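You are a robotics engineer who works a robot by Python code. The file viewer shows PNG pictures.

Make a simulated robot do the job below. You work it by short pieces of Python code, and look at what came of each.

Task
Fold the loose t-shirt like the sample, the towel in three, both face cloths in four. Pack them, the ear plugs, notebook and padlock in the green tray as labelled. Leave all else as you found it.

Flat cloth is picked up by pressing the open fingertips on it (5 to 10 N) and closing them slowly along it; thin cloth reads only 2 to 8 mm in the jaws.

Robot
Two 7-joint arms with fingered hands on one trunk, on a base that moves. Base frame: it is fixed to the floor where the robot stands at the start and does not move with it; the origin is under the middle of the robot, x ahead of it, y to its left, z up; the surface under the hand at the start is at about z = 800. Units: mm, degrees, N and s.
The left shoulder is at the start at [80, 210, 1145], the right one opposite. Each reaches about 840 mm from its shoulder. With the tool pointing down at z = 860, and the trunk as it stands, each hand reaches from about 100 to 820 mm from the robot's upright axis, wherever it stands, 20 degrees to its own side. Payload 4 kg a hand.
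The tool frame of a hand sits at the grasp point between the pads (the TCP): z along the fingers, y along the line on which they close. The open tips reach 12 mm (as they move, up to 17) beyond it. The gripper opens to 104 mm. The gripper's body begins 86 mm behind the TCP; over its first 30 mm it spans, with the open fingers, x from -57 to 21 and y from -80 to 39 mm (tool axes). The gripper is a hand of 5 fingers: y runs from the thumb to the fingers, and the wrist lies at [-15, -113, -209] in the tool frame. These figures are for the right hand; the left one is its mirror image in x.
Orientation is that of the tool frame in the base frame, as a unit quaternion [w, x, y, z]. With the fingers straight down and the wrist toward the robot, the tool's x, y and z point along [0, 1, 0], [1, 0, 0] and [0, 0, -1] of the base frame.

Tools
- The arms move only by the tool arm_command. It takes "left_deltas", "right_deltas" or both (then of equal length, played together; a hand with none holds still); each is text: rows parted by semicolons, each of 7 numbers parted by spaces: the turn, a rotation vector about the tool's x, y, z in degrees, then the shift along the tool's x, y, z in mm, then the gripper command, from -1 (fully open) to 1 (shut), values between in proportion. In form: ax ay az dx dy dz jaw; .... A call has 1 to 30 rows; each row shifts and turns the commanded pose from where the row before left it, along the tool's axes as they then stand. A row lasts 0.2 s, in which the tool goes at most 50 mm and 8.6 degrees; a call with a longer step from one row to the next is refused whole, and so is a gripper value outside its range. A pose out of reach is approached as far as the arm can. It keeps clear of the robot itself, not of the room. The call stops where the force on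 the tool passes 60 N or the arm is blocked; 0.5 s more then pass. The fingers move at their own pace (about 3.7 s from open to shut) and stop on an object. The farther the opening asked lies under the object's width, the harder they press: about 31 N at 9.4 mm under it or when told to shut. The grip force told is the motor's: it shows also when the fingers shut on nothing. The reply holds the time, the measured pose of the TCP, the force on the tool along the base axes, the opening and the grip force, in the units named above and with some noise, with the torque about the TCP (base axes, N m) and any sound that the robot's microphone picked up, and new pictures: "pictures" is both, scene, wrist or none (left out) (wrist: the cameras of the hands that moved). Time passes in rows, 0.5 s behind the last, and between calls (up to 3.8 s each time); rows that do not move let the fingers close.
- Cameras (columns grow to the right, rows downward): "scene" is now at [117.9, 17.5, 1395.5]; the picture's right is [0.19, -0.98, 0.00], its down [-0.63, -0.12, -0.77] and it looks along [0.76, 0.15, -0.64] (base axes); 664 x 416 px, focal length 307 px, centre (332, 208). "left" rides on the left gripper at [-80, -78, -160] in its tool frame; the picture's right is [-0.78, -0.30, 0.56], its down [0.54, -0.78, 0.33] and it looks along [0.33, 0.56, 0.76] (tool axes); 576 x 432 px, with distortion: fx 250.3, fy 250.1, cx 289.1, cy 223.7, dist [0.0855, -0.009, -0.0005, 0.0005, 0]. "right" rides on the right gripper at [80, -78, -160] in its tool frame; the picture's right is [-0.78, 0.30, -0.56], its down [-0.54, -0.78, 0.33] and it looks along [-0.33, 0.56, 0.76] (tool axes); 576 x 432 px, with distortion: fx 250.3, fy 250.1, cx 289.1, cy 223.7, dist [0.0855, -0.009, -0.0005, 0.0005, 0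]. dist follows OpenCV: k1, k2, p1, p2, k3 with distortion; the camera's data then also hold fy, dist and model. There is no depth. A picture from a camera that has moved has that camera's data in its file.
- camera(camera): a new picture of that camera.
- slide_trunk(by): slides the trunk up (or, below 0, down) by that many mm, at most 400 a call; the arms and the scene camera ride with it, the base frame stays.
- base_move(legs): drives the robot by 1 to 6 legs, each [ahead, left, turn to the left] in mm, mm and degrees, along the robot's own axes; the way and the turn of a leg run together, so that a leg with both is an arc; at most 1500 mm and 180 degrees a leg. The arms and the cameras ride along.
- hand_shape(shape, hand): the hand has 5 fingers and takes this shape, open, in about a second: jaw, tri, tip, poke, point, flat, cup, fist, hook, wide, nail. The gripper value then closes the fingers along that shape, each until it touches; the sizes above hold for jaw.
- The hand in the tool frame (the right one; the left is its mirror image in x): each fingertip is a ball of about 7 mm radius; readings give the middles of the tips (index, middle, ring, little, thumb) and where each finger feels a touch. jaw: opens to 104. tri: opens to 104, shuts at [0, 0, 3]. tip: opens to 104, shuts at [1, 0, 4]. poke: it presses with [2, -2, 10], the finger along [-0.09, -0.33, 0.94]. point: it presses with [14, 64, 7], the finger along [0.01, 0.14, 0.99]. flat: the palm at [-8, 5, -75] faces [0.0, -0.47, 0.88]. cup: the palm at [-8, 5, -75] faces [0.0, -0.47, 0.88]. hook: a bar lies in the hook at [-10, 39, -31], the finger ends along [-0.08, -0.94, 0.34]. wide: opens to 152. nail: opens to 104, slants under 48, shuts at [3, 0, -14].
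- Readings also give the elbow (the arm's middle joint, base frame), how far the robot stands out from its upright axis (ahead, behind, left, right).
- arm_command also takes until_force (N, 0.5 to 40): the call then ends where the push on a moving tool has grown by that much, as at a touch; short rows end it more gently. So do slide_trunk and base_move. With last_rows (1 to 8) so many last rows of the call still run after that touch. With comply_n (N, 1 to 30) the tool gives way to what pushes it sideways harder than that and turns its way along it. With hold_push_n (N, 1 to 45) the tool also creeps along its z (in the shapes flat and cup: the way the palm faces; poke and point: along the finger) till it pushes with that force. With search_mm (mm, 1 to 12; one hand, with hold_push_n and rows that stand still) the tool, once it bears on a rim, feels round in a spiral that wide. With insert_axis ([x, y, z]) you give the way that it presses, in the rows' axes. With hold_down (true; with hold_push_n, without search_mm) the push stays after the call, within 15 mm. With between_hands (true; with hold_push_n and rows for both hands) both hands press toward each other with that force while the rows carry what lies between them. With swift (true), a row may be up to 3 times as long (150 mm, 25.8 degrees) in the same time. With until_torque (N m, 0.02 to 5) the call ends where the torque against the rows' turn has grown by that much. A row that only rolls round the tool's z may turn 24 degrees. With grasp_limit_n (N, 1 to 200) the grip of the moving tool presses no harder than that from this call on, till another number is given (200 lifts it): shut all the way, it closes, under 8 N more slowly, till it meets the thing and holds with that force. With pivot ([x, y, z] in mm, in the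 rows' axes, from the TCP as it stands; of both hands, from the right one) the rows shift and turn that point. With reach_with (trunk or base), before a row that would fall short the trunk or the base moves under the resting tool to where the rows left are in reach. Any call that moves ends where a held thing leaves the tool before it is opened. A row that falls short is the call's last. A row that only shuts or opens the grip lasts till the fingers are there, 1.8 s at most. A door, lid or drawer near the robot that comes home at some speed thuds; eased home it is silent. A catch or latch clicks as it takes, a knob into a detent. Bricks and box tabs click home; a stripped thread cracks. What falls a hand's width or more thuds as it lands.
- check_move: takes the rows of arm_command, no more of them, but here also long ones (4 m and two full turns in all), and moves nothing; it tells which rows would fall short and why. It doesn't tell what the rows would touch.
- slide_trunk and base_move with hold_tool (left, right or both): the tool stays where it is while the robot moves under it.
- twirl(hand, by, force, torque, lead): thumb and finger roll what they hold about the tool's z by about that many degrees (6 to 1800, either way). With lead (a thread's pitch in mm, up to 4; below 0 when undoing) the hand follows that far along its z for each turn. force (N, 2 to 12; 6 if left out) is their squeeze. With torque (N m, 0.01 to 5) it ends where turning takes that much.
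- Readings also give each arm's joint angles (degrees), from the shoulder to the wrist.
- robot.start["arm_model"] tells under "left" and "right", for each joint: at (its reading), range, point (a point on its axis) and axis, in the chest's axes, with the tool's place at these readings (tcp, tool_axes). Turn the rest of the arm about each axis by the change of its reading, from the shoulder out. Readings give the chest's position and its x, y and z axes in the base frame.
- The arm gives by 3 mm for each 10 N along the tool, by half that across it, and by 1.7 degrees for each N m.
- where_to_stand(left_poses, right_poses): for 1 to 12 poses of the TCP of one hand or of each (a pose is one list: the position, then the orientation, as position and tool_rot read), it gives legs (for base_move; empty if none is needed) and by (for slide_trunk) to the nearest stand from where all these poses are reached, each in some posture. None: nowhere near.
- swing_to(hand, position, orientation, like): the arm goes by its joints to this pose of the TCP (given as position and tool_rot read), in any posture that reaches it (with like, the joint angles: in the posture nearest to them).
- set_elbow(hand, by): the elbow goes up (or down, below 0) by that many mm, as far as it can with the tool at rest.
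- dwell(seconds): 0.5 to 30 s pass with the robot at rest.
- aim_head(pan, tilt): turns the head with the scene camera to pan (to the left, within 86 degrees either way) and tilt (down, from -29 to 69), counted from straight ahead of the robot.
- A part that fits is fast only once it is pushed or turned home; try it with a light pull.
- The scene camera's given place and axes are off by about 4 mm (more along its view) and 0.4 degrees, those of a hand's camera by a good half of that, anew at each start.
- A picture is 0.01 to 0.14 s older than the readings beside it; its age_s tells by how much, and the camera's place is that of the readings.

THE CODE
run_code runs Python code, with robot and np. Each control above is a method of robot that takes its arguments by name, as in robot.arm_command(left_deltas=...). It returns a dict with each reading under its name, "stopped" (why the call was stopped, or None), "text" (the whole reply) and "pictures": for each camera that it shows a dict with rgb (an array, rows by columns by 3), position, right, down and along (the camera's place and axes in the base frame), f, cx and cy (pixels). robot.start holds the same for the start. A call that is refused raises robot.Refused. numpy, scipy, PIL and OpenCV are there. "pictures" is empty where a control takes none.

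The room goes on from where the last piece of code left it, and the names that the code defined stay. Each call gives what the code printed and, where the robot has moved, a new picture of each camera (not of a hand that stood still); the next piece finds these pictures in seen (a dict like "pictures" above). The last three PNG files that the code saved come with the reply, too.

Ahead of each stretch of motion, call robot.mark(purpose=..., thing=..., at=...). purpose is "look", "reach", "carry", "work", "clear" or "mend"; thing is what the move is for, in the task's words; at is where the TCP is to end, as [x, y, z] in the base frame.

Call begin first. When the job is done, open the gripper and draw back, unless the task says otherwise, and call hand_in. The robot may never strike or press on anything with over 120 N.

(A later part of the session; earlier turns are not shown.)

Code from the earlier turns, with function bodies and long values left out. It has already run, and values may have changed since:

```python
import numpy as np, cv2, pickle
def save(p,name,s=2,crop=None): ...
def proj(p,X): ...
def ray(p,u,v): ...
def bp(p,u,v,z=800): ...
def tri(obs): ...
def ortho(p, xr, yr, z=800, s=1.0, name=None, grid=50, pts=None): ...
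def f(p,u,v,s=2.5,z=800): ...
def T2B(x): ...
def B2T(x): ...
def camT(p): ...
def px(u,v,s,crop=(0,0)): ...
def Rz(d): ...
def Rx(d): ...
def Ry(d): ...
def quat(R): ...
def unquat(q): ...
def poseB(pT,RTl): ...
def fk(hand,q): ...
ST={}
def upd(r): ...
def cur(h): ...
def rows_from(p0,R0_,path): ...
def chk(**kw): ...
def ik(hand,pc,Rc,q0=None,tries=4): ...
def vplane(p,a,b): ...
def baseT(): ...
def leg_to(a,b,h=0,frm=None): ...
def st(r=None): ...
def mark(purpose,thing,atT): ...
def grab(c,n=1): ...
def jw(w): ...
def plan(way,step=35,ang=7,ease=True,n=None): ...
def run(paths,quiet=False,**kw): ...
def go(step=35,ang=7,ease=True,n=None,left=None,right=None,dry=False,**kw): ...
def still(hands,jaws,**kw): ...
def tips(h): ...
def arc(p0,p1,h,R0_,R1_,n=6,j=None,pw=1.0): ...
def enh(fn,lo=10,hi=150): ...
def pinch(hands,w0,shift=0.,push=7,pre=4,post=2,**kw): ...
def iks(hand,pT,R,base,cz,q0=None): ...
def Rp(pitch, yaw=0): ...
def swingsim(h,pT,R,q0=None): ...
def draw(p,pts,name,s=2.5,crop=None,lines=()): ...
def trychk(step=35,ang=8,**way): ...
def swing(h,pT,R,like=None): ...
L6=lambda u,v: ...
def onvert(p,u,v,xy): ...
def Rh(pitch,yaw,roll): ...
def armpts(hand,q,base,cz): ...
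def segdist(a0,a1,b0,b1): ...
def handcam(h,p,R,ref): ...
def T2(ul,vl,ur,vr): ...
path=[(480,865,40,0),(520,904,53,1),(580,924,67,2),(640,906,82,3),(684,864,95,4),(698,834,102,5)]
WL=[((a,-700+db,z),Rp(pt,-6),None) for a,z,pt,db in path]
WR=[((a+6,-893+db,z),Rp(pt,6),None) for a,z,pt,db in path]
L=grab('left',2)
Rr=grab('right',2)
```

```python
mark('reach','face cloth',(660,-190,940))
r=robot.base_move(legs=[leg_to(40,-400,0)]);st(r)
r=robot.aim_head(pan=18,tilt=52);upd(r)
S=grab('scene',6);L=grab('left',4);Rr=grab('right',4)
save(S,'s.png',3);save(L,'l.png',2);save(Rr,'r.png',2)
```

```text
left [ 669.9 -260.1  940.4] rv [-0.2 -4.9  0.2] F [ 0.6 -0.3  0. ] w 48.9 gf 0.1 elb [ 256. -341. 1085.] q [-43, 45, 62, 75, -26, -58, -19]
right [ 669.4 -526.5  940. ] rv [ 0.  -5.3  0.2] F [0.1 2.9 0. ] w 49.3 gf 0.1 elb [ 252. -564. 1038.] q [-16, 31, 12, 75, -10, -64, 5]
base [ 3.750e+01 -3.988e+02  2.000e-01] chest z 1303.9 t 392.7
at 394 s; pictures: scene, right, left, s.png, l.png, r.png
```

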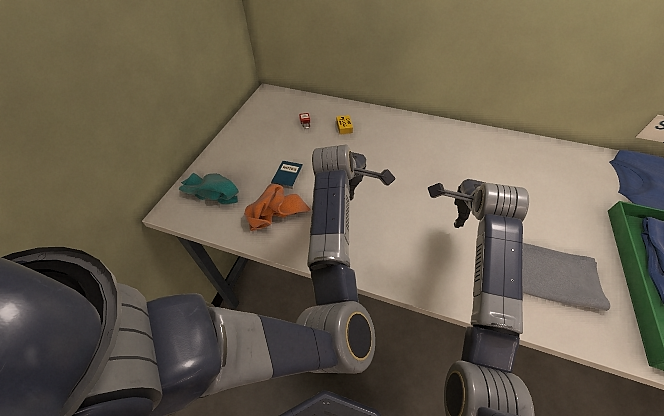

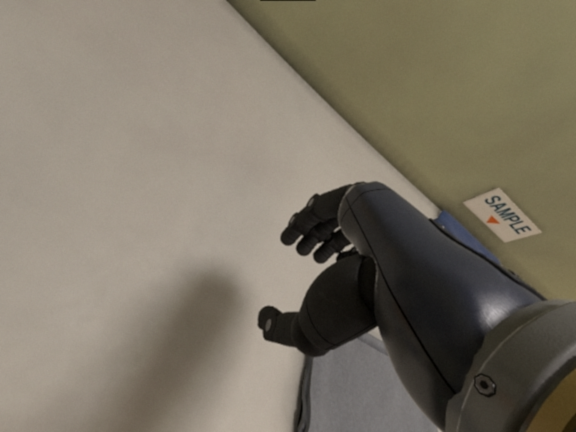

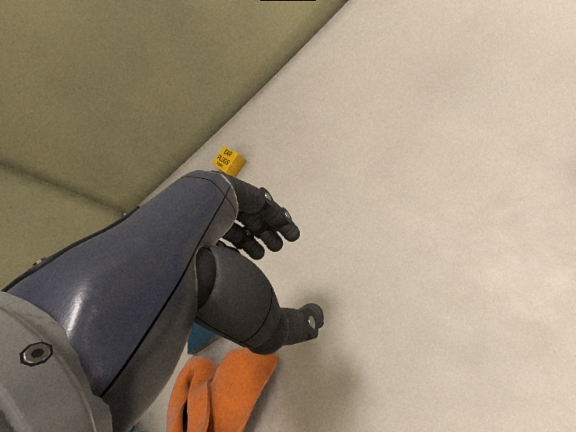

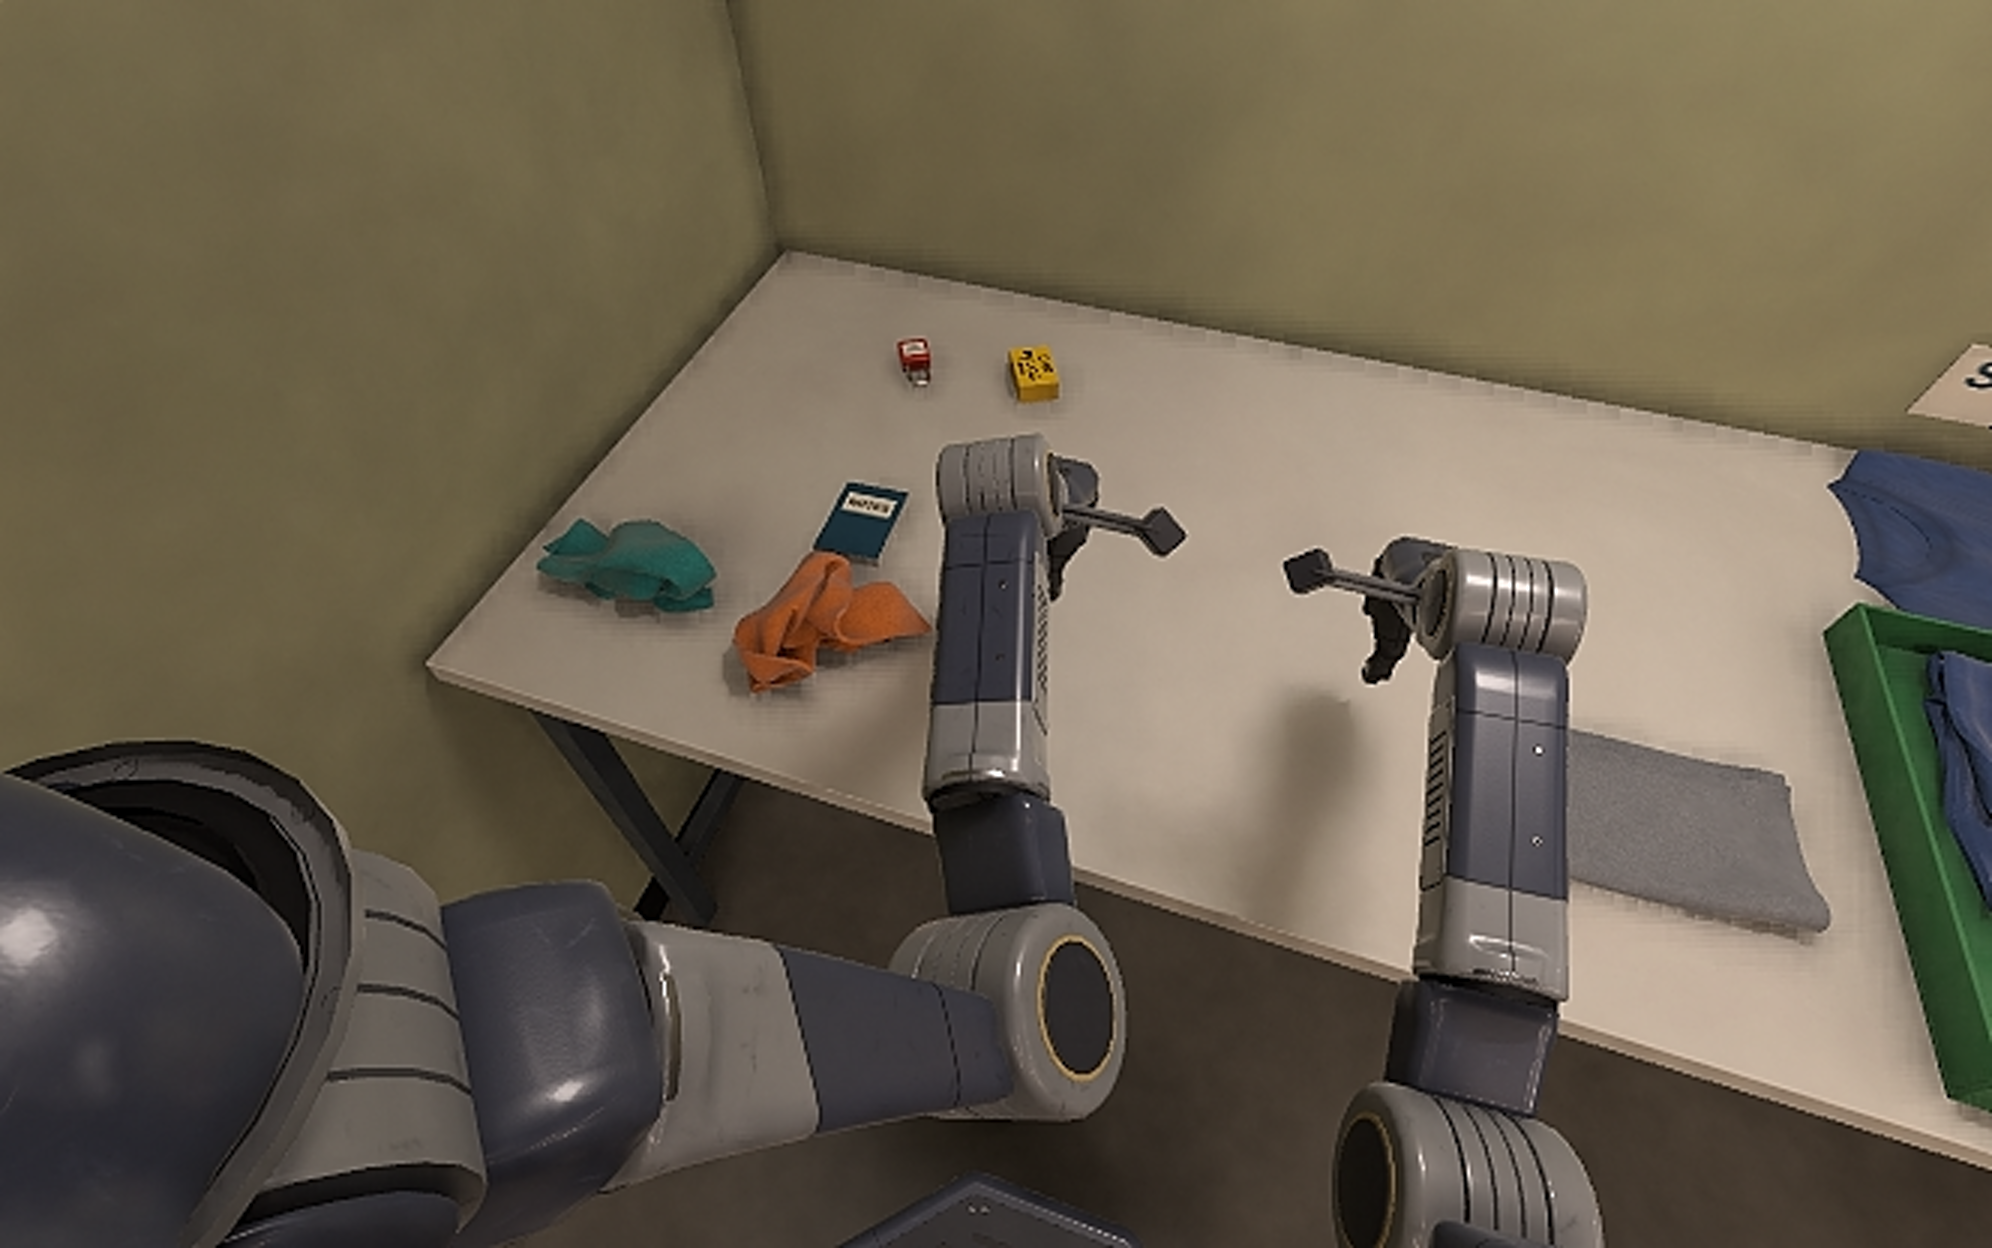

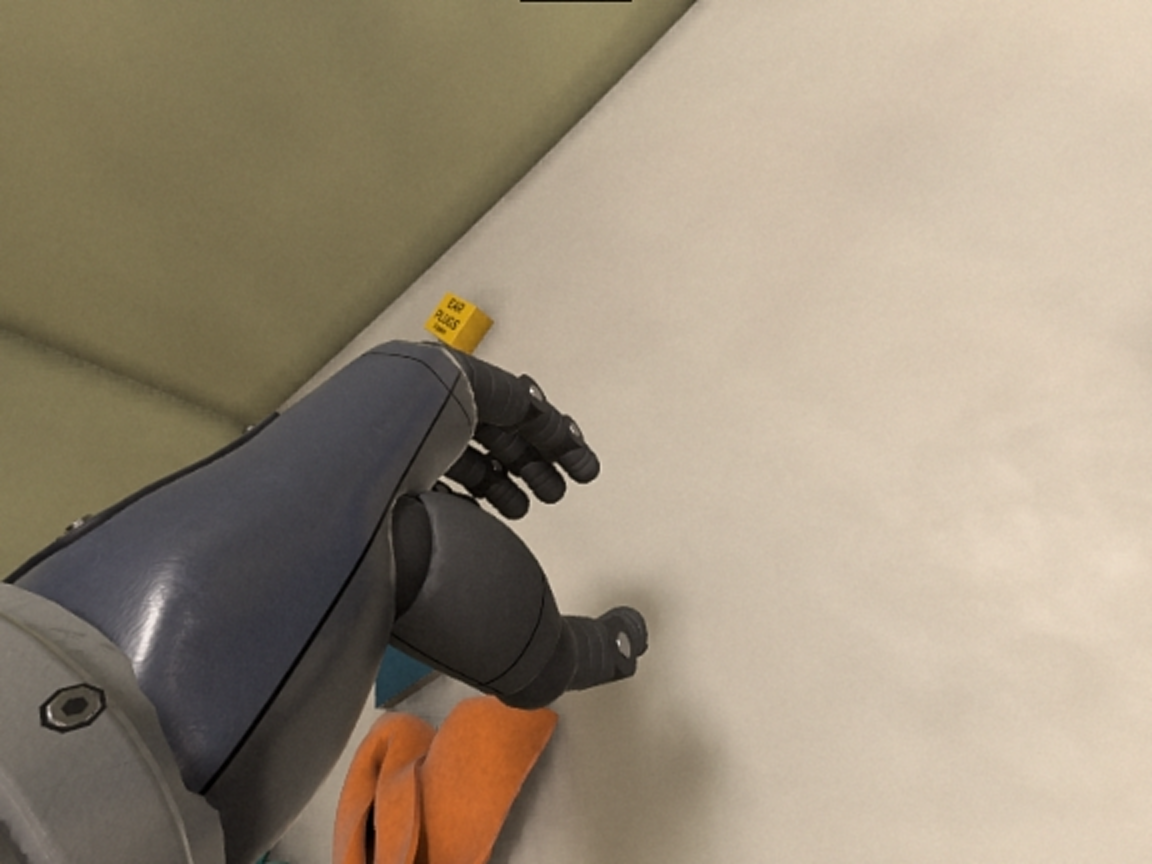

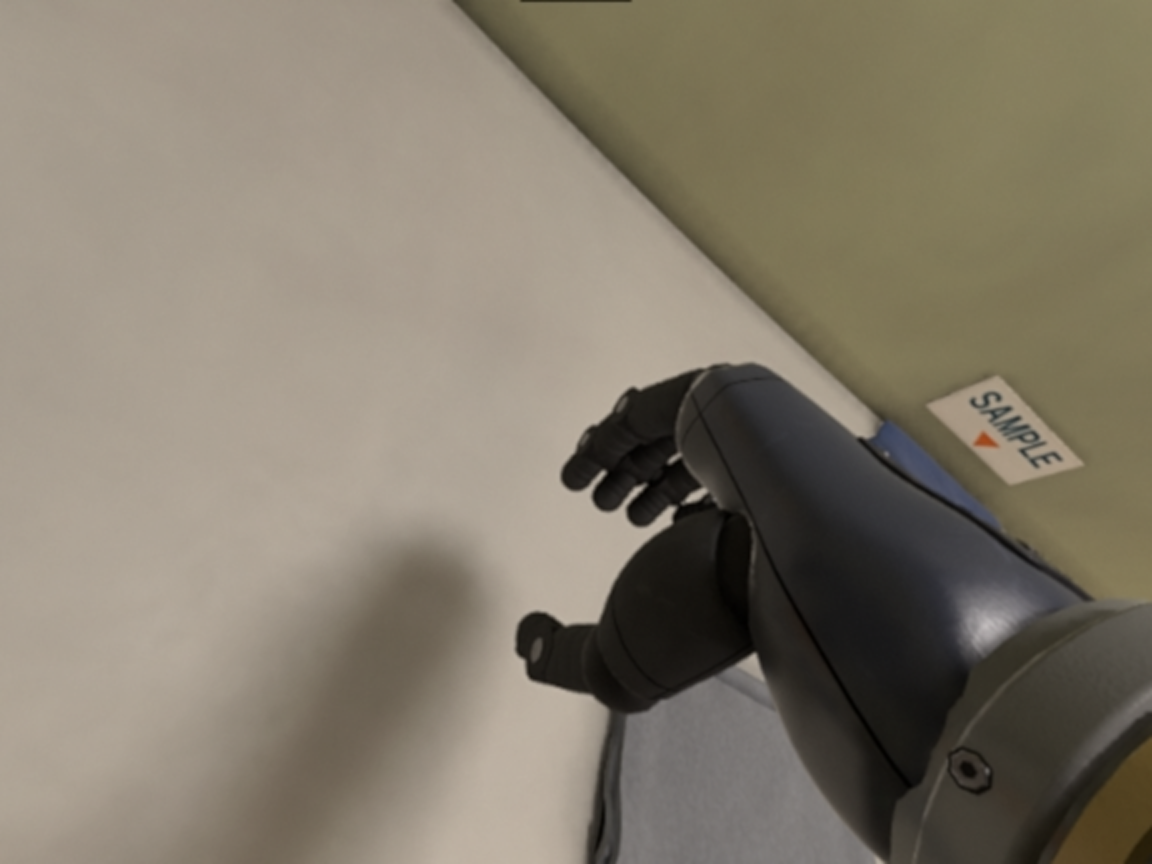

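```python
S=grab('scene',10)
cs=(230,170);cl=(150,320)
save(S,'s.png',10,(230,170,330,245));enh('s.png',10,190)
save(L,'l.png',7,(150,320,310,432));enh('l.png',10,220)
print(tri([(S,*px(930,629,3)),(L,*px(557,714,2))]));print(S['position'],L['position'])
```

```text
(array([ 654.8, -135.9,  807.9]), array([0.3, 0.3]))
[ 145.10608731 -375.32482389 1537.1       ] [ 578.80098405 -341.65367093 1093.4       ]
at 394 s; pictures: s.png, l.png
```

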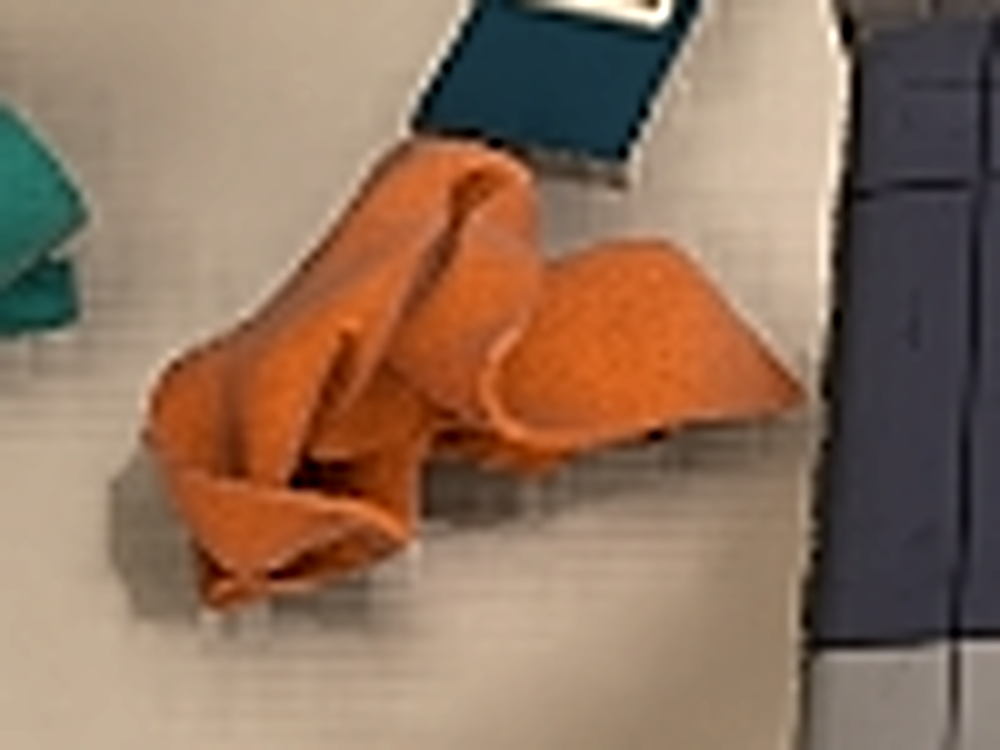

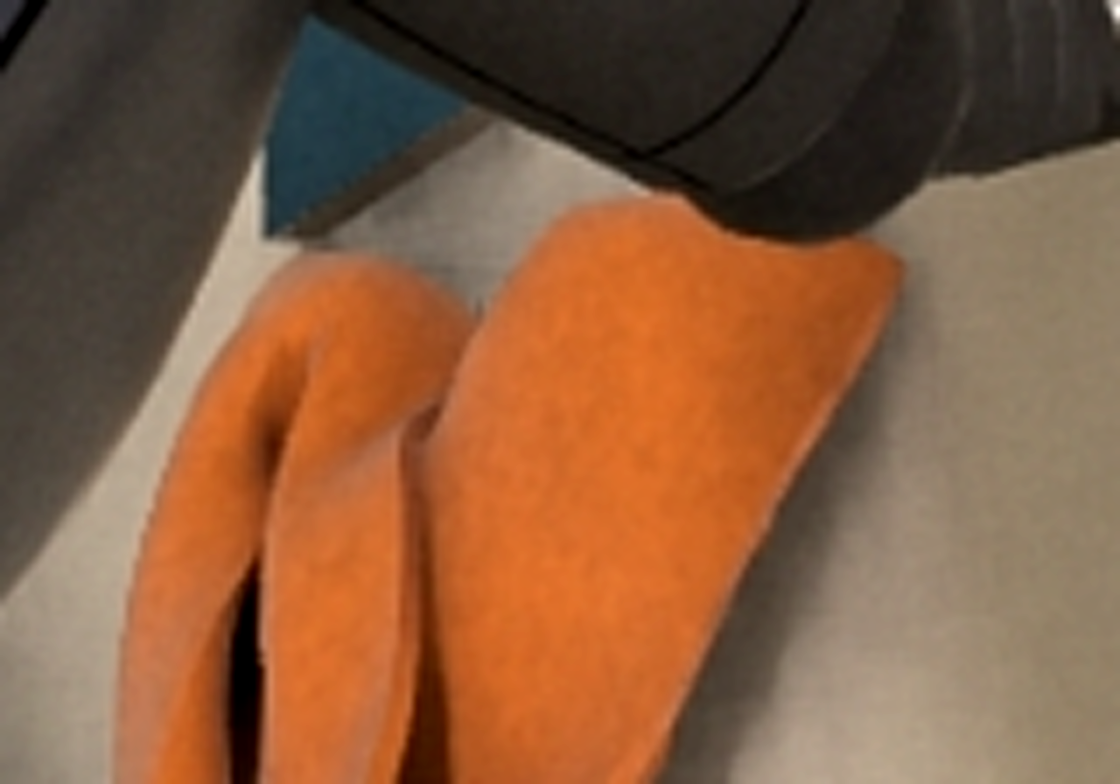

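```python
def curve3d(A,ptsA,B,polyB):
    polyB=np.array(polyB,float);t=np.linspace(0,len(polyB)-1,200)
    P=np.stack([np.interp(t,np.arange(len(polyB)),polyB[:,k]) for k in(0,1)],1)
    out=[]
    for u,v in ptsA:
        best=min((tri([(A,u,v),(B,*q)]) for q in P),key=lambda x:x[1].sum());out.append(best);print(best)
    return out
sp=lambda l:[px(u,v,10,cs) for u,v in l];lp=lambda l:[px(u,v,7,cl) for u,v in l]
print('near edge');curve3d(S,sp([(750,410),(700,418),(650,425),(600,435)]),L,lp([(903,262),(880,330),(770,520),(660,775)]))
print('far edge');curve3d(S,sp([(770,355),(720,298),(675,247),(620,243)]),L,lp([(903,262),(850,236),(690,197),(580,205),(520,260)]));
```

```text
near edge
(array([ 632.1, -129.8,  828.1]), array([0., 0.]))
(array([ 620.9, -119.3,  834. ]), array([0., 0.]))
(array([ 597.8, -116. ,  857.6]), array([0.6, 0.6]))
(array([599.5, -98.9, 841.6]), array([1.9, 1.9]))
far edge
(array([ 664.5, -122.3,  812. ]), array([0., 0.]))
(array([ 676.1, -102. ,  817.9]), array([0., 0.]))
(array([680.4, -86.9, 831.4]), array([0., 0.]))
(array([681.8, -67.5, 824.5]), array([0., 0.]))
at 394 s; pictures: none, as the robot has not moved
```

```python
WL=[((560,-190,935),Rp(65,8),jw(44)),((478,-80,880),Rp(40,15),jw(40))]
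WR=[((580,-540,970),Rp(75,10),jw(50)),((480,-540,1000),Rp(62,25),jw(50))]
mark('reach','face cloth',(478,-80,880))
r=go(left=WL,right=WR,step=35,ang=7)
S=grab('scene',8);L2=grab('left',4)
save(S,'s.png',10,(230,170,330,245));enh('s.png',10,190)
save(L2,'l.png',4,(220,150,480,380))
```

```text
left [477.8 -79.2 880.3] rv [  6.6 -49.8  13.9] F [ 2.2 -1.9  1.1] w 40.9 gf 0.0 elb [  -5.  -46. 1070.] q [-53, -36, 30, 88, -108, -41, 138]
right [ 479.8 -539.7 1000.4] rv [  6.  -27.7  24.4] F [ 2.2  2.7 -2.4] w 49.3 gf 0.1 elb [  27. -621. 1018.] q [-11, -14, 17, 122, 38, -51, -36]
base [ 3.750e+01 -3.988e+02  2.000e-01] chest z 1304.1 t 396.4
at 396 s; pictures: scene, right, left, s.png, l.png
```

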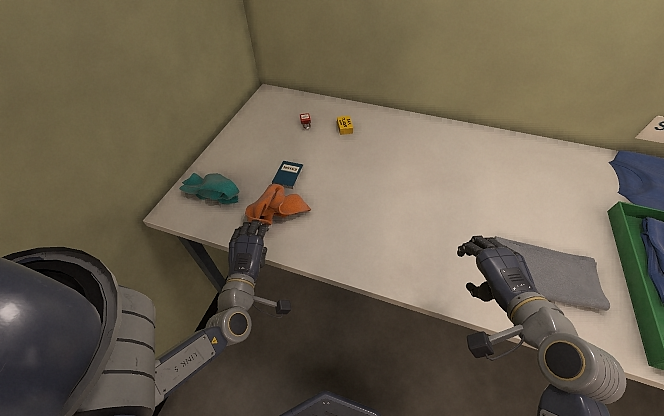

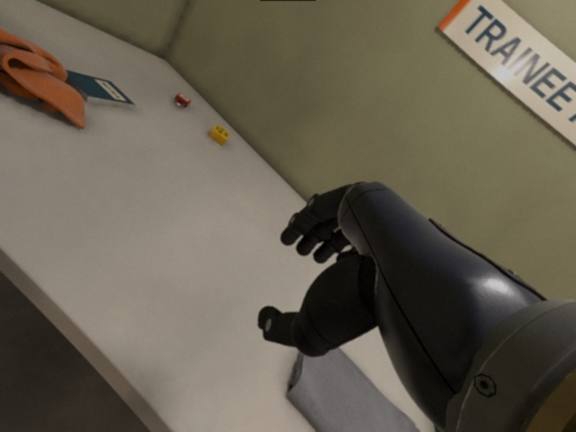

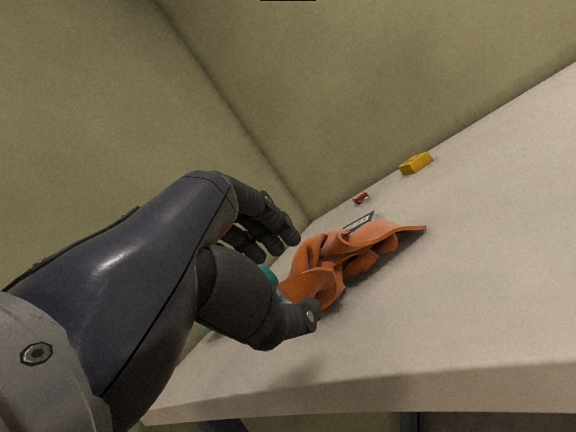

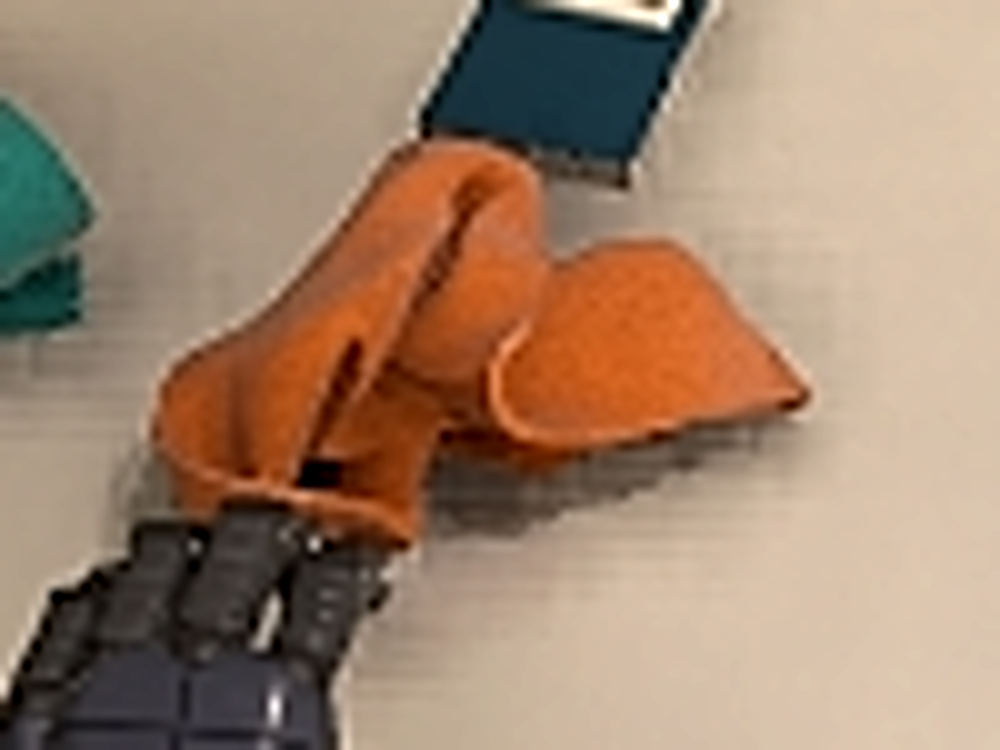

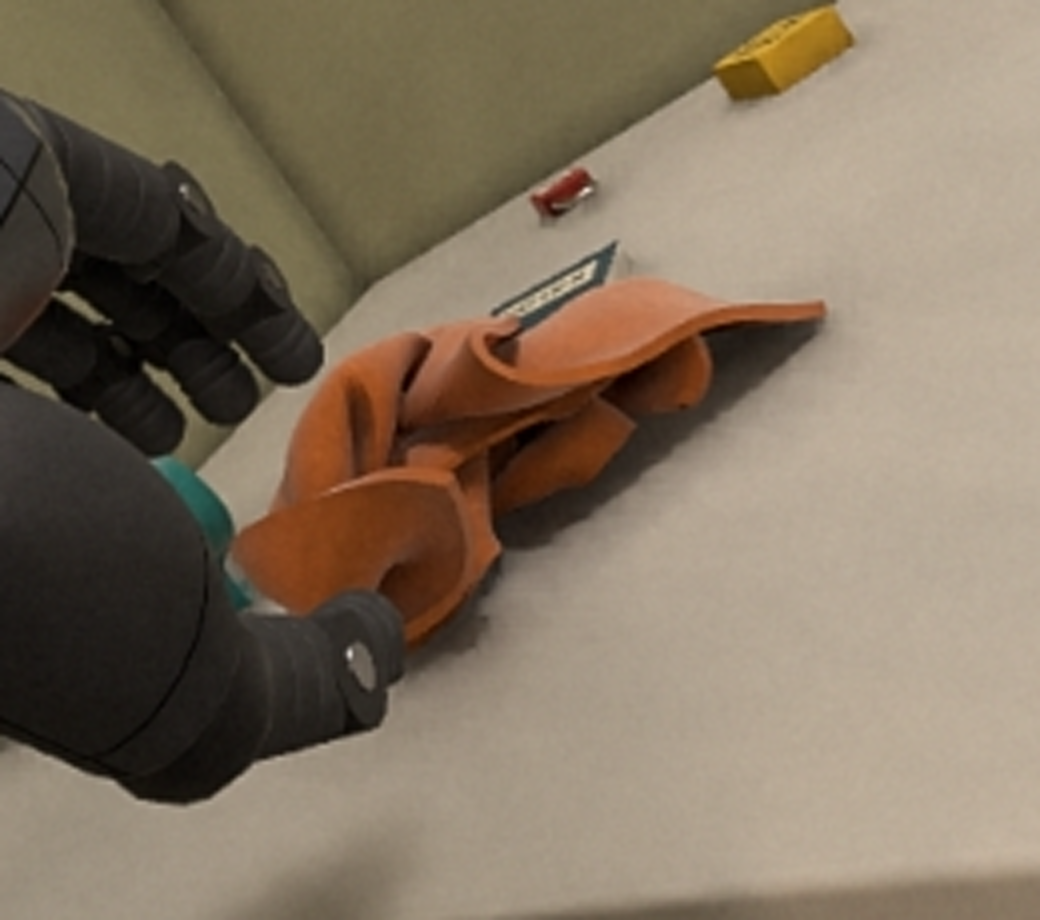

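```python
c2=(220,150);l2=lambda l:[px(u,v,4,c2) for u,v in l]
print('tip',tri([(S,*px(808,397,10,cs)),(L2,*px(826,310,4,c2)),(L,*px(903,262,7,cl))]))
print('near edge (L vs L2)');curve3d(L2,l2([(790,309),(760,310),(725,312),(690,325),(650,345),(600,368)]),L,lp([(903,262),(880,330),(770,520),(660,775),(600,900)]))
print('near edge (S vs L2)');curve3d(L2,l2([(790,309),(760,310),(725,312),(690,325),(650,345),(600,368)]),S,sp([(808,397),(700,415),(640,430),(580,443),(520,435)]))
print('under fold',bp(L2,*px(690,400,4,c2),803).round(),bp(L2,*px(600,480,4,c2),803).round())
save(L2,'l.png',10,(340,205,440,285));enh('l.png',10,190)
```

```text
tip (array([ 655.4, -136.7,  805.6]), array([1.4, 2.3, 1.6]))
near edge (L vs L2)
(array([ 645.2, -132.7,  812.3]), array([0., 0.]))
(array([ 637.8, -127.6,  818.2]), array([0.1, 0.1]))
(array([ 629.2, -121.6,  825. ]), array([0.1, 0.1]))
(array([ 621.1, -113.7,  828.5]), array([0.1, 0.1]))
(array([ 610.3, -104.6,  831.7]), array([0., 0.]))
(array([597.1, -93.8, 836.1]), array([0., 0.]))
near edge (S vs L2)
(array([ 650.1, -131.7,  810.6]), array([0.1, 0.1]))
(array([ 641.3, -126.7,  817.2]), array([0., 0.]))
(array([ 631.5, -120.8,  824.3]), array([0., 0.]))
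(array([ 623.6, -113.1,  827.7]), array([0.1, 0.1]))
(array([ 613.9, -103.4,  830.5]), array([0.1, 0.1]))
(array([602.5, -91.7, 834.3]), array([0.1, 0.1]))
under fold [633. -97. 803.] [603. -71. 803.]
at 396 s; pictures: l.png
```

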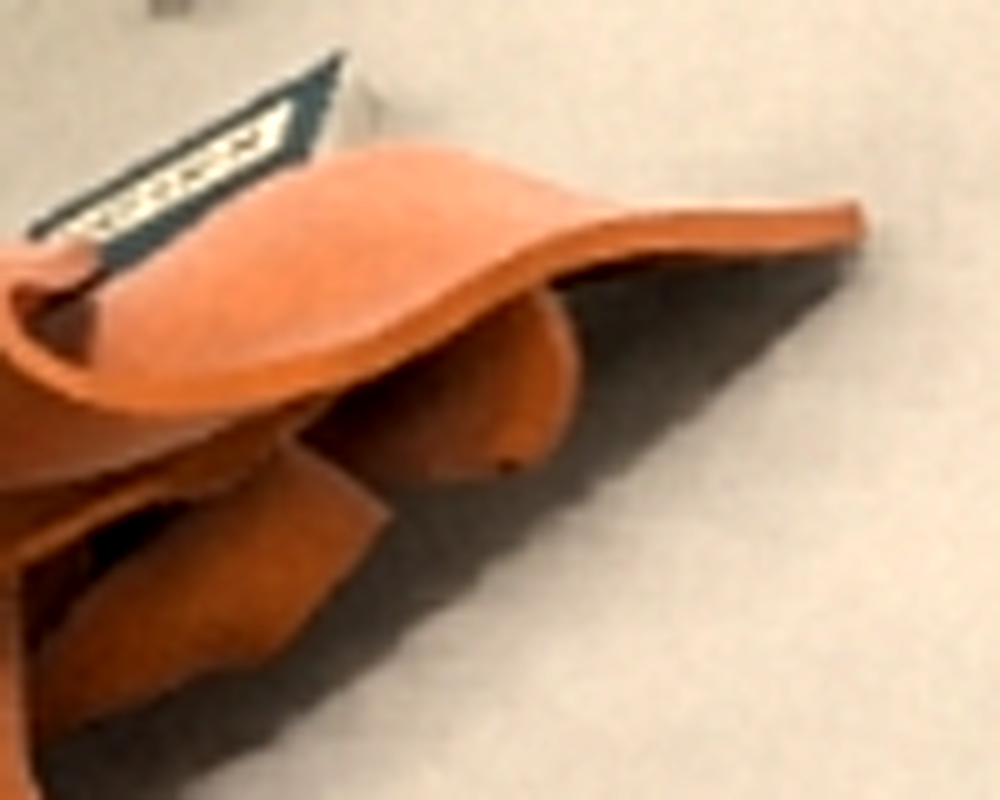

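```python
u=np.array([np.cos(np.radians(55)),np.sin(np.radians(55)),0]);RG=Rp(42,55)
tgt=np.array([655.6,-96,832.5]);pre=tgt-60*u+[0,0,25]
b0=np.array(baseT());b1=np.array([105,-235,0]);off=np.r_[(b1-b0)[:2],0]
print(iks('right',tgt,RG,b1,1304,ST['right_joint angles']))
WL=[((470,-90,960),Rh(45,0,-10),jw(46)),((450,-90,1050),Rh(35,-25,-40),jw(50))]
WR=[((505,-440,940),Rp(52,40),jw(44)),(pre-off,RG,jw(40))]
mark('reach','face cloth',pre)
r=go(left=WL,right=WR,step=35,ang=7)
if r: 
    r=robot.base_move(legs=[leg_to(*b1)]);st(r)
    S=grab('scene',6);Rr=grab('right',4)
    pts=[(655.4,-136.7,805.6),(638,-127.6,818),(629.2,-121.6,825),(621,-113.7,828.5),(646,-110,809.5)]
    draw(Rr,pts,'r.png',4,(130,130,400,380));draw(S,pts,'s.png',6,(250,150,420,290))
```

```text
r q[-34, 28, 26, 32, 106, -44, -132] e0 elb[281, -369, 1031]
rows 10 CHECK: left hand would fall short: row 10 (row 10: joint 2, 7 at its end (1 is at the shoulder); short by 5.0 mm and 2.0 degrees; another posture of the arm reaches the last pose; with reach_with the robot looks for a place from which the rows are in reach)
left fingertips at the last pose, as now bent (base frame): [[476.0, 55.0, 1067.0], [472.0, 70.0, 1059.0], [465.0, 84.0, 1052.0], [452.0, 99.0, 1052.0], [444.0, 28.0, 1030.0]]
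right fingertips at the last pose, as now bent (base frame): [[621.0, -108.0, 878.0], [638.0, -113.0, 878.0], [652.0, -121.0, 881.0], [664.0, -133.0, 890.0], [614.0, -153.0, 831.0]]
at 396 s; pictures: scene
```

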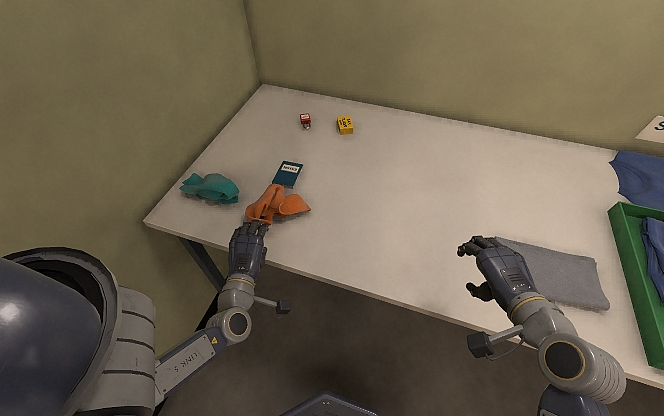

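```python
WL=[((490,-95,960),Rp(62,10),jw(46)),((500,-100,1070),Rp(72,0),jw(50))]
r=go(left=WL,right=WR,step=35,ang=7)
if r: 
    r=robot.base_move(legs=[leg_to(*b1)]);st(r)
    S=grab('scene',6);Rr=grab('right',4)
    pts=[(655.4,-136.7,805.6),(638,-127.6,818),(629.2,-121.6,825),(621,-113.7,828.5),(646,-110,809.5)]
    draw(Rr,pts,'r.png',4,(130,130,400,380));draw(S,pts,'s.png',6,(250,150,420,290))
```

```text
left [ 500.8  -99.4 1069. ] rv [ -0.2 -17.9   0. ] F [ 1.6 -0.8 -0.6] w 48.4 gf 0.1 elb [  84.   86. 1186.] q [-87, -66, 83, 125, 34, -52, 41]
right [ 554.  -307.5  856.9] rv [ 22.8 -44.   51.7] F [ 2.3  3.9 -1.8] w 39.8 gf 0.0 elb [ 157. -588. 1006.] q [-25, 12, 9, 56, 106, -41, -118]
base [ 3.750e+01 -3.988e+02  2.000e-01] chest z 1303.9 t 399.5
left [ 570.4   63.8 1068.8] rv [ -0.2 -17.9  -0. ] F [ 1.3 -1.  -0.9] w 48.4 gf 0.1 elb [ 154.  250. 1186.] q [-88, -66, 83, 125, 33, -52, 41]
right [ 622.7 -144.5  856.6] rv [ 22.7 -44.1  51.6] F [ 1.1  1.8 -3.1] w 39.8 gf 0.1 elb [ 226. -425. 1006.] q [-24, 12, 9, 56, 106, -41, -118]
base [ 106.5 -236.3    0. ] chest z 1303.9 t 401.6
at 402 s; pictures: scene, right, left, r.png, s.png
```

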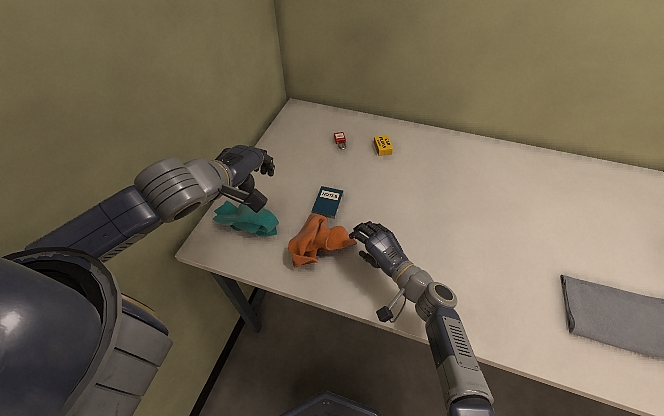

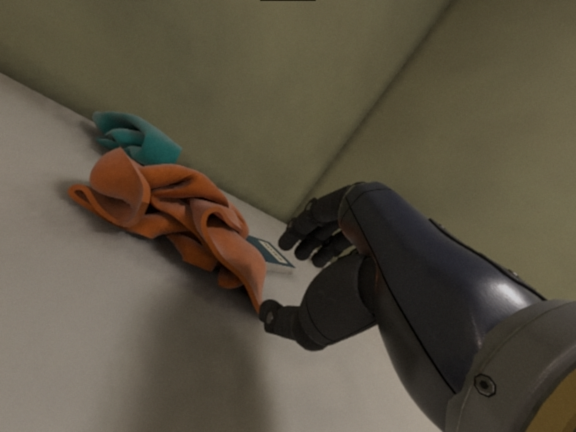

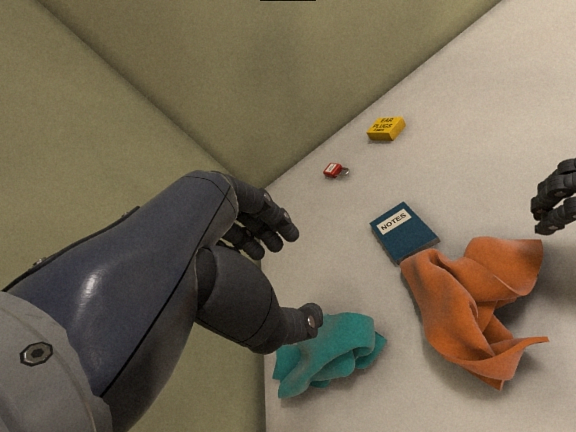

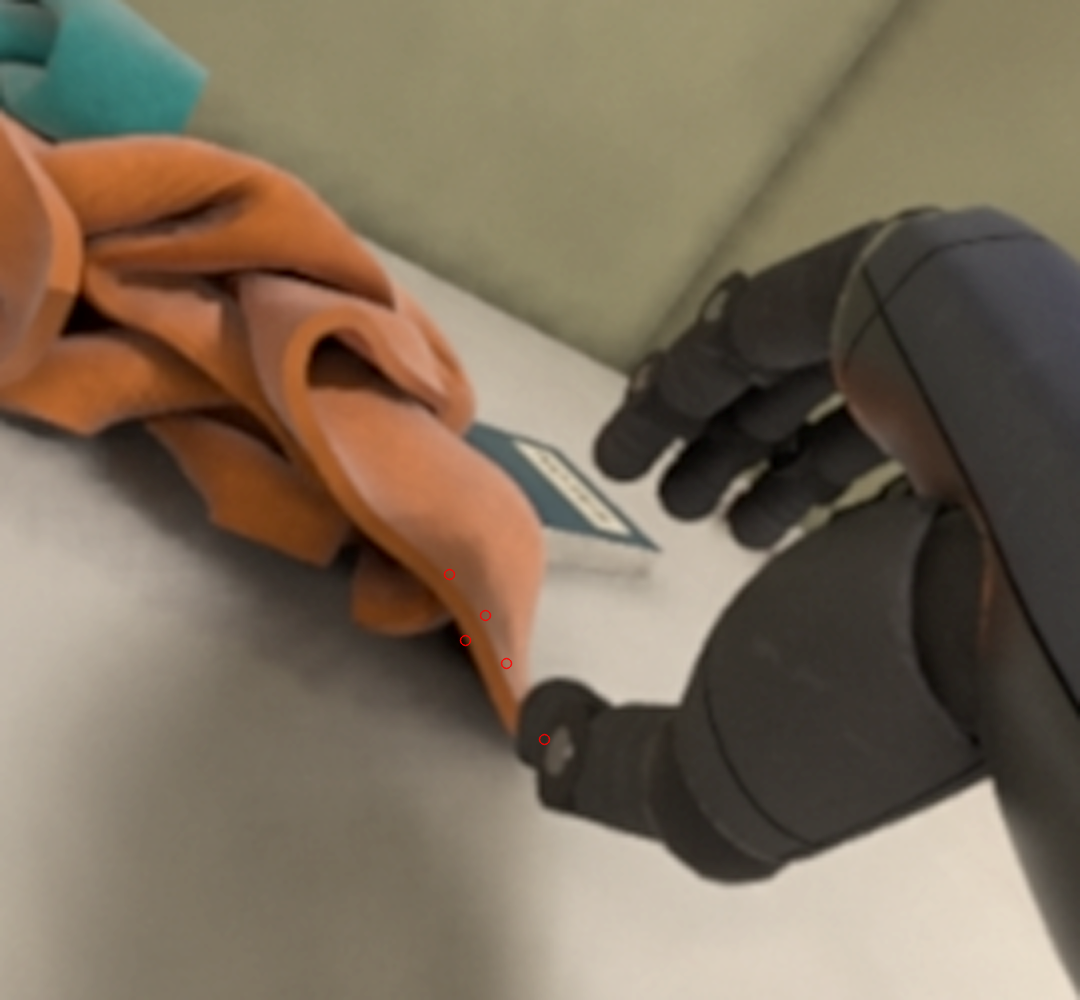

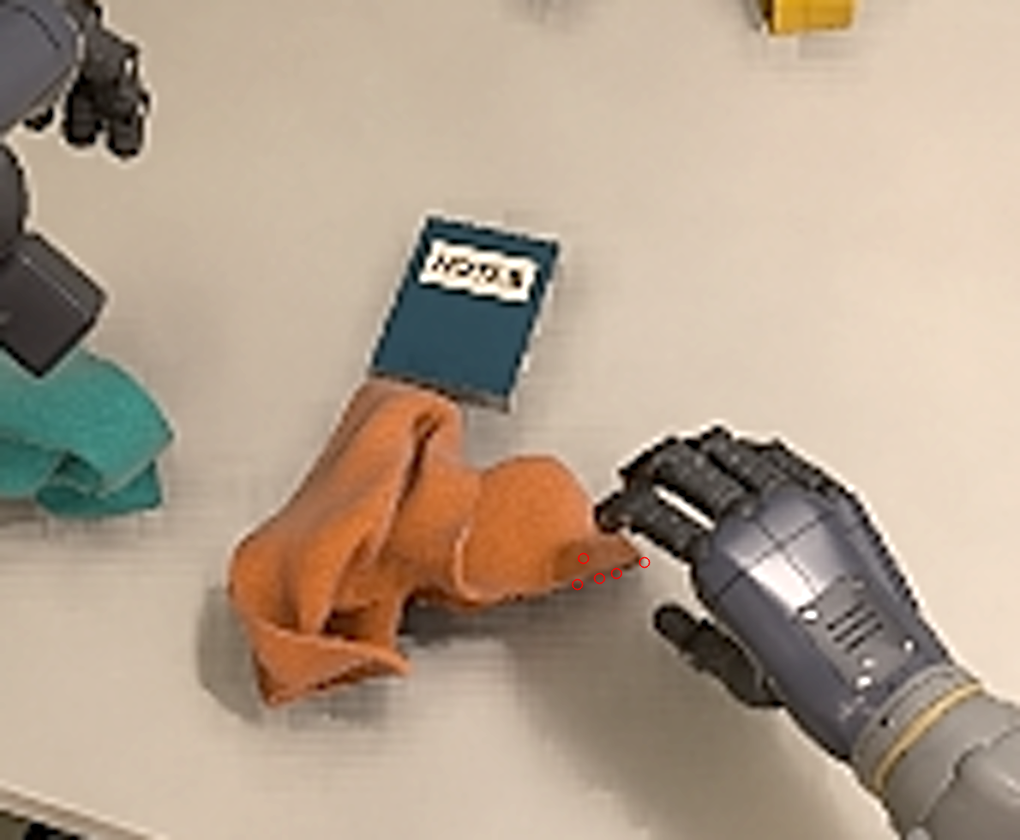

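```python
tgt=np.array([652.5,-93,832.5])
mark('reach','face cloth',tgt)
r=go(right=[(tgt-42*u+[0,0,2],RG,jw(40)),(tgt,RG,jw(40))],step=12,until_force=8)
L=grab('left',2);Rr=grab('right',3);print(tips('right'))
save(Rr,'r.png',5,(170,170,380,380));enh('r.png',5,170);save(L,'l.png',5,(400,160,576,400))
```

```text
left [ 570.2   63.3 1069. ] rv [ -0.2 -17.9  -0. ] F [ 1.5 -1.1 -1.6] w 48.4 gf 0.1 elb [ 154.  250. 1186.] q [-87, -66, 83, 125, 33, -52, 41]
right [651.8 -92.9 832.3] rv [ 22.7 -44.1  51.6] F [ 0.8  0.4 -2.5] w 39.8 gf 0.1 elb [ 278. -388. 1023.] q [-30, 24, 12, 36, 116, -40, -132]
base [ 106.4 -236.4    0. ] chest z 1303.9 t 405.0
[[ 659.1  -72.1  849.3]
 [ 672.5  -82.1  850.3]
 [ 684.2  -92.5  853.5]
 [ 692.5 -108.5  862.9]
 [ 643.  -105.8  809.7]]
at 405 s; pictures: scene, right, r.png, l.png
```

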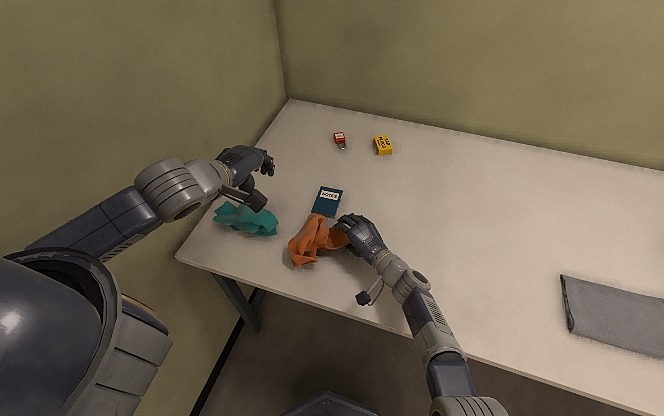

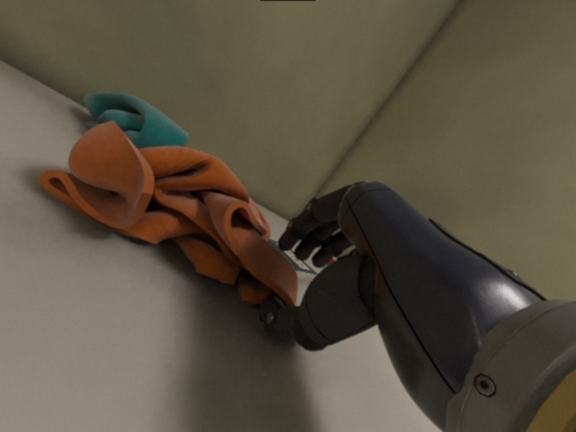

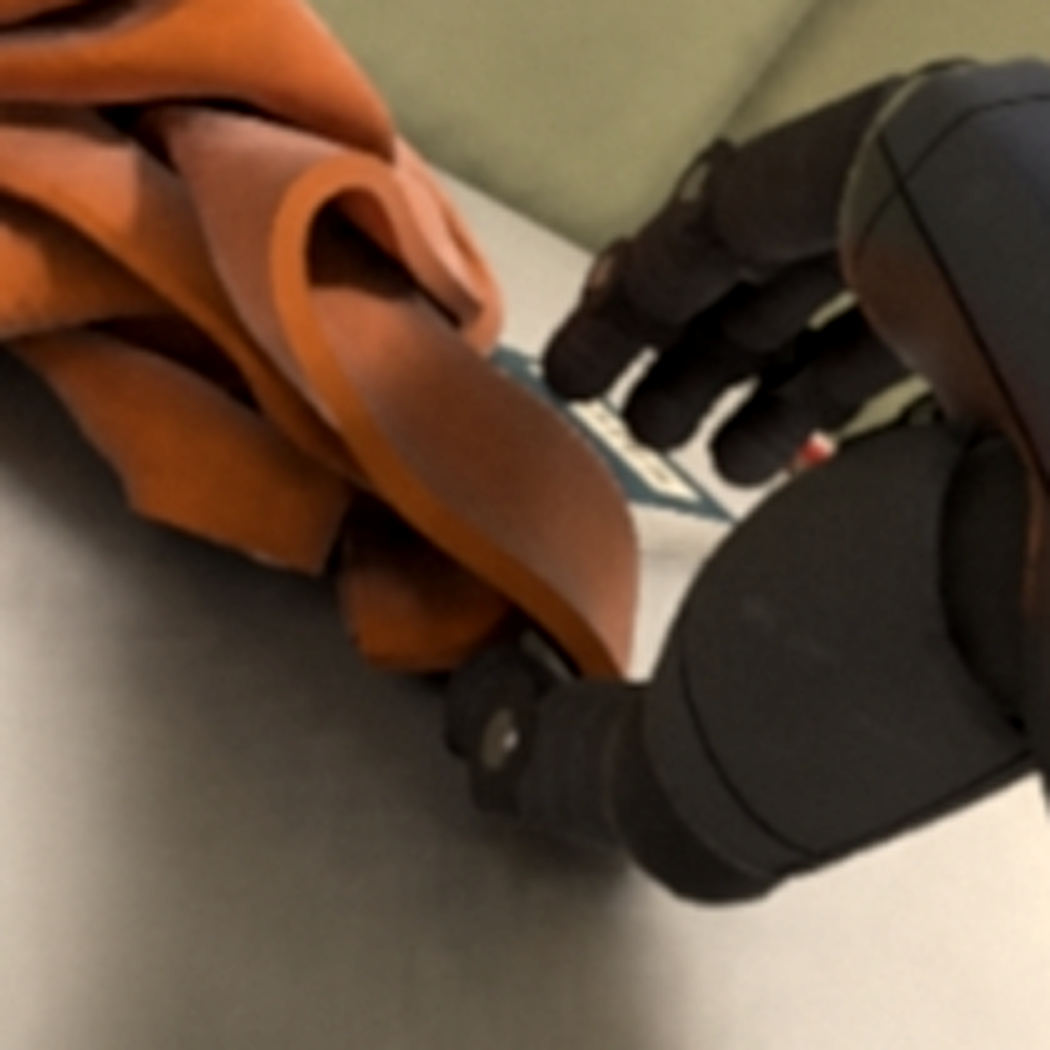

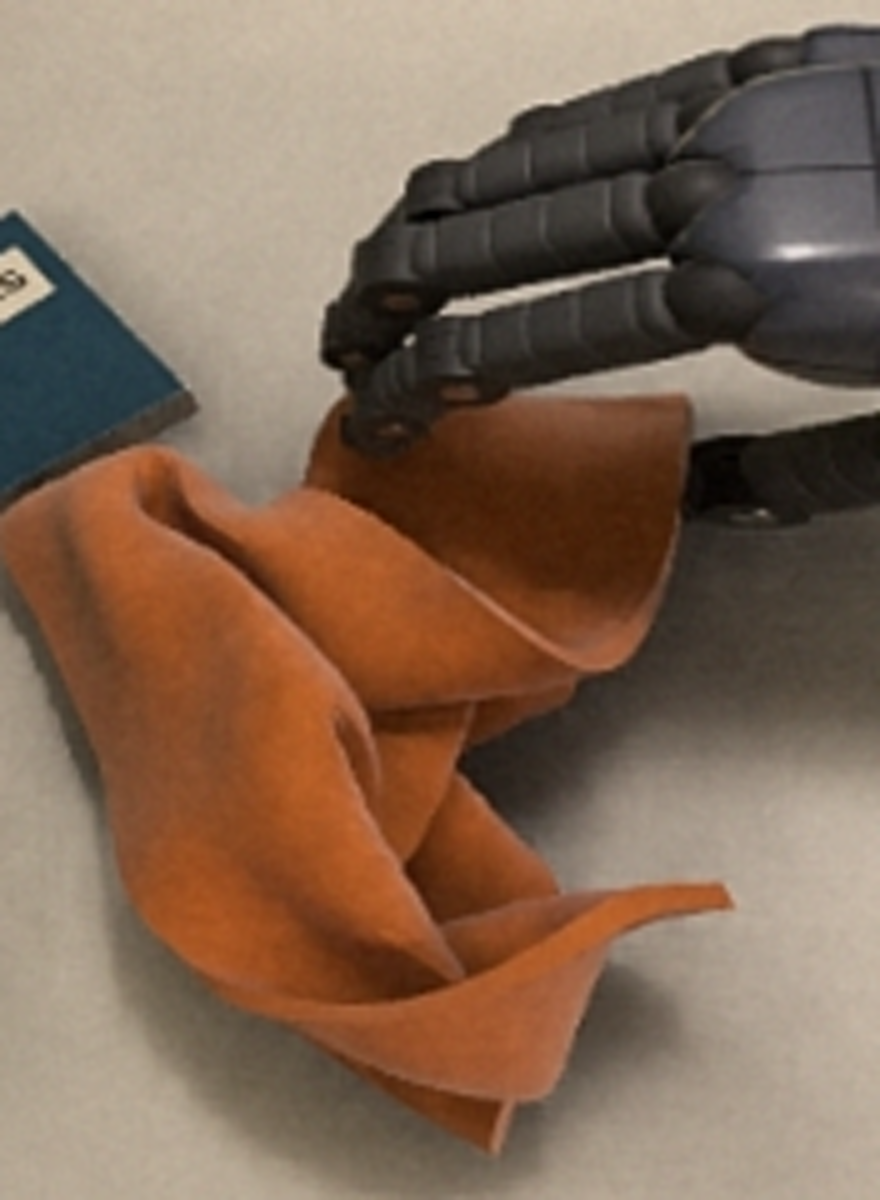

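```python
r=go(right=[((652.5,-100.5,831),RG,1.)],n=7,ease=False,grasp_limit_n=20,quiet=True)
r=still(['right'],[1,1])
L=grab('left',2);Rr=grab('right',3);print(tips('right'))
save(Rr,'r.png',5,(170,170,380,380));enh('r.png',5,170);save(L,'l.png',5,(400,160,576,400))
WR=[((640,-110,920),Rp(52,52),None),((590,-190,1080),Rp(66,35),None),((520,-300,1230),Rp(75,10),None)]
trychk(30,6,right=WR)
```

```text
left [ 570.2   63.2 1069. ] rv [ -0.2 -17.9  -0. ] F [ 1.5 -1.1 -1.6] w 48.4 gf 0.1 elb [ 154.  250. 1186.] q [-87, -66, 83, 125, 33, -52, 41]
right [ 653.3 -100.8  831.5] rv [ 23.4 -43.9  51.9] F [ 3.2  1.  -2.8] w 0.0 gf 20.0 elb [ 280. -392. 1023.] q [-28, 24, 12, 36, 115, -42, -132]
base [ 106.4 -236.4    0. ] chest z 1303.9 t 407.4
[[ 652.   -90.4  832.6]
 [ 666.8 -101.8  831.7]
 [ 675.2 -116.2  831.3]
 [ 684.3 -132.2  840.1]
 [ 652.3 -103.4  821.9]]
17 ['every row is in reach']
at 407 s; pictures: scene, right, r.png, l.png
```

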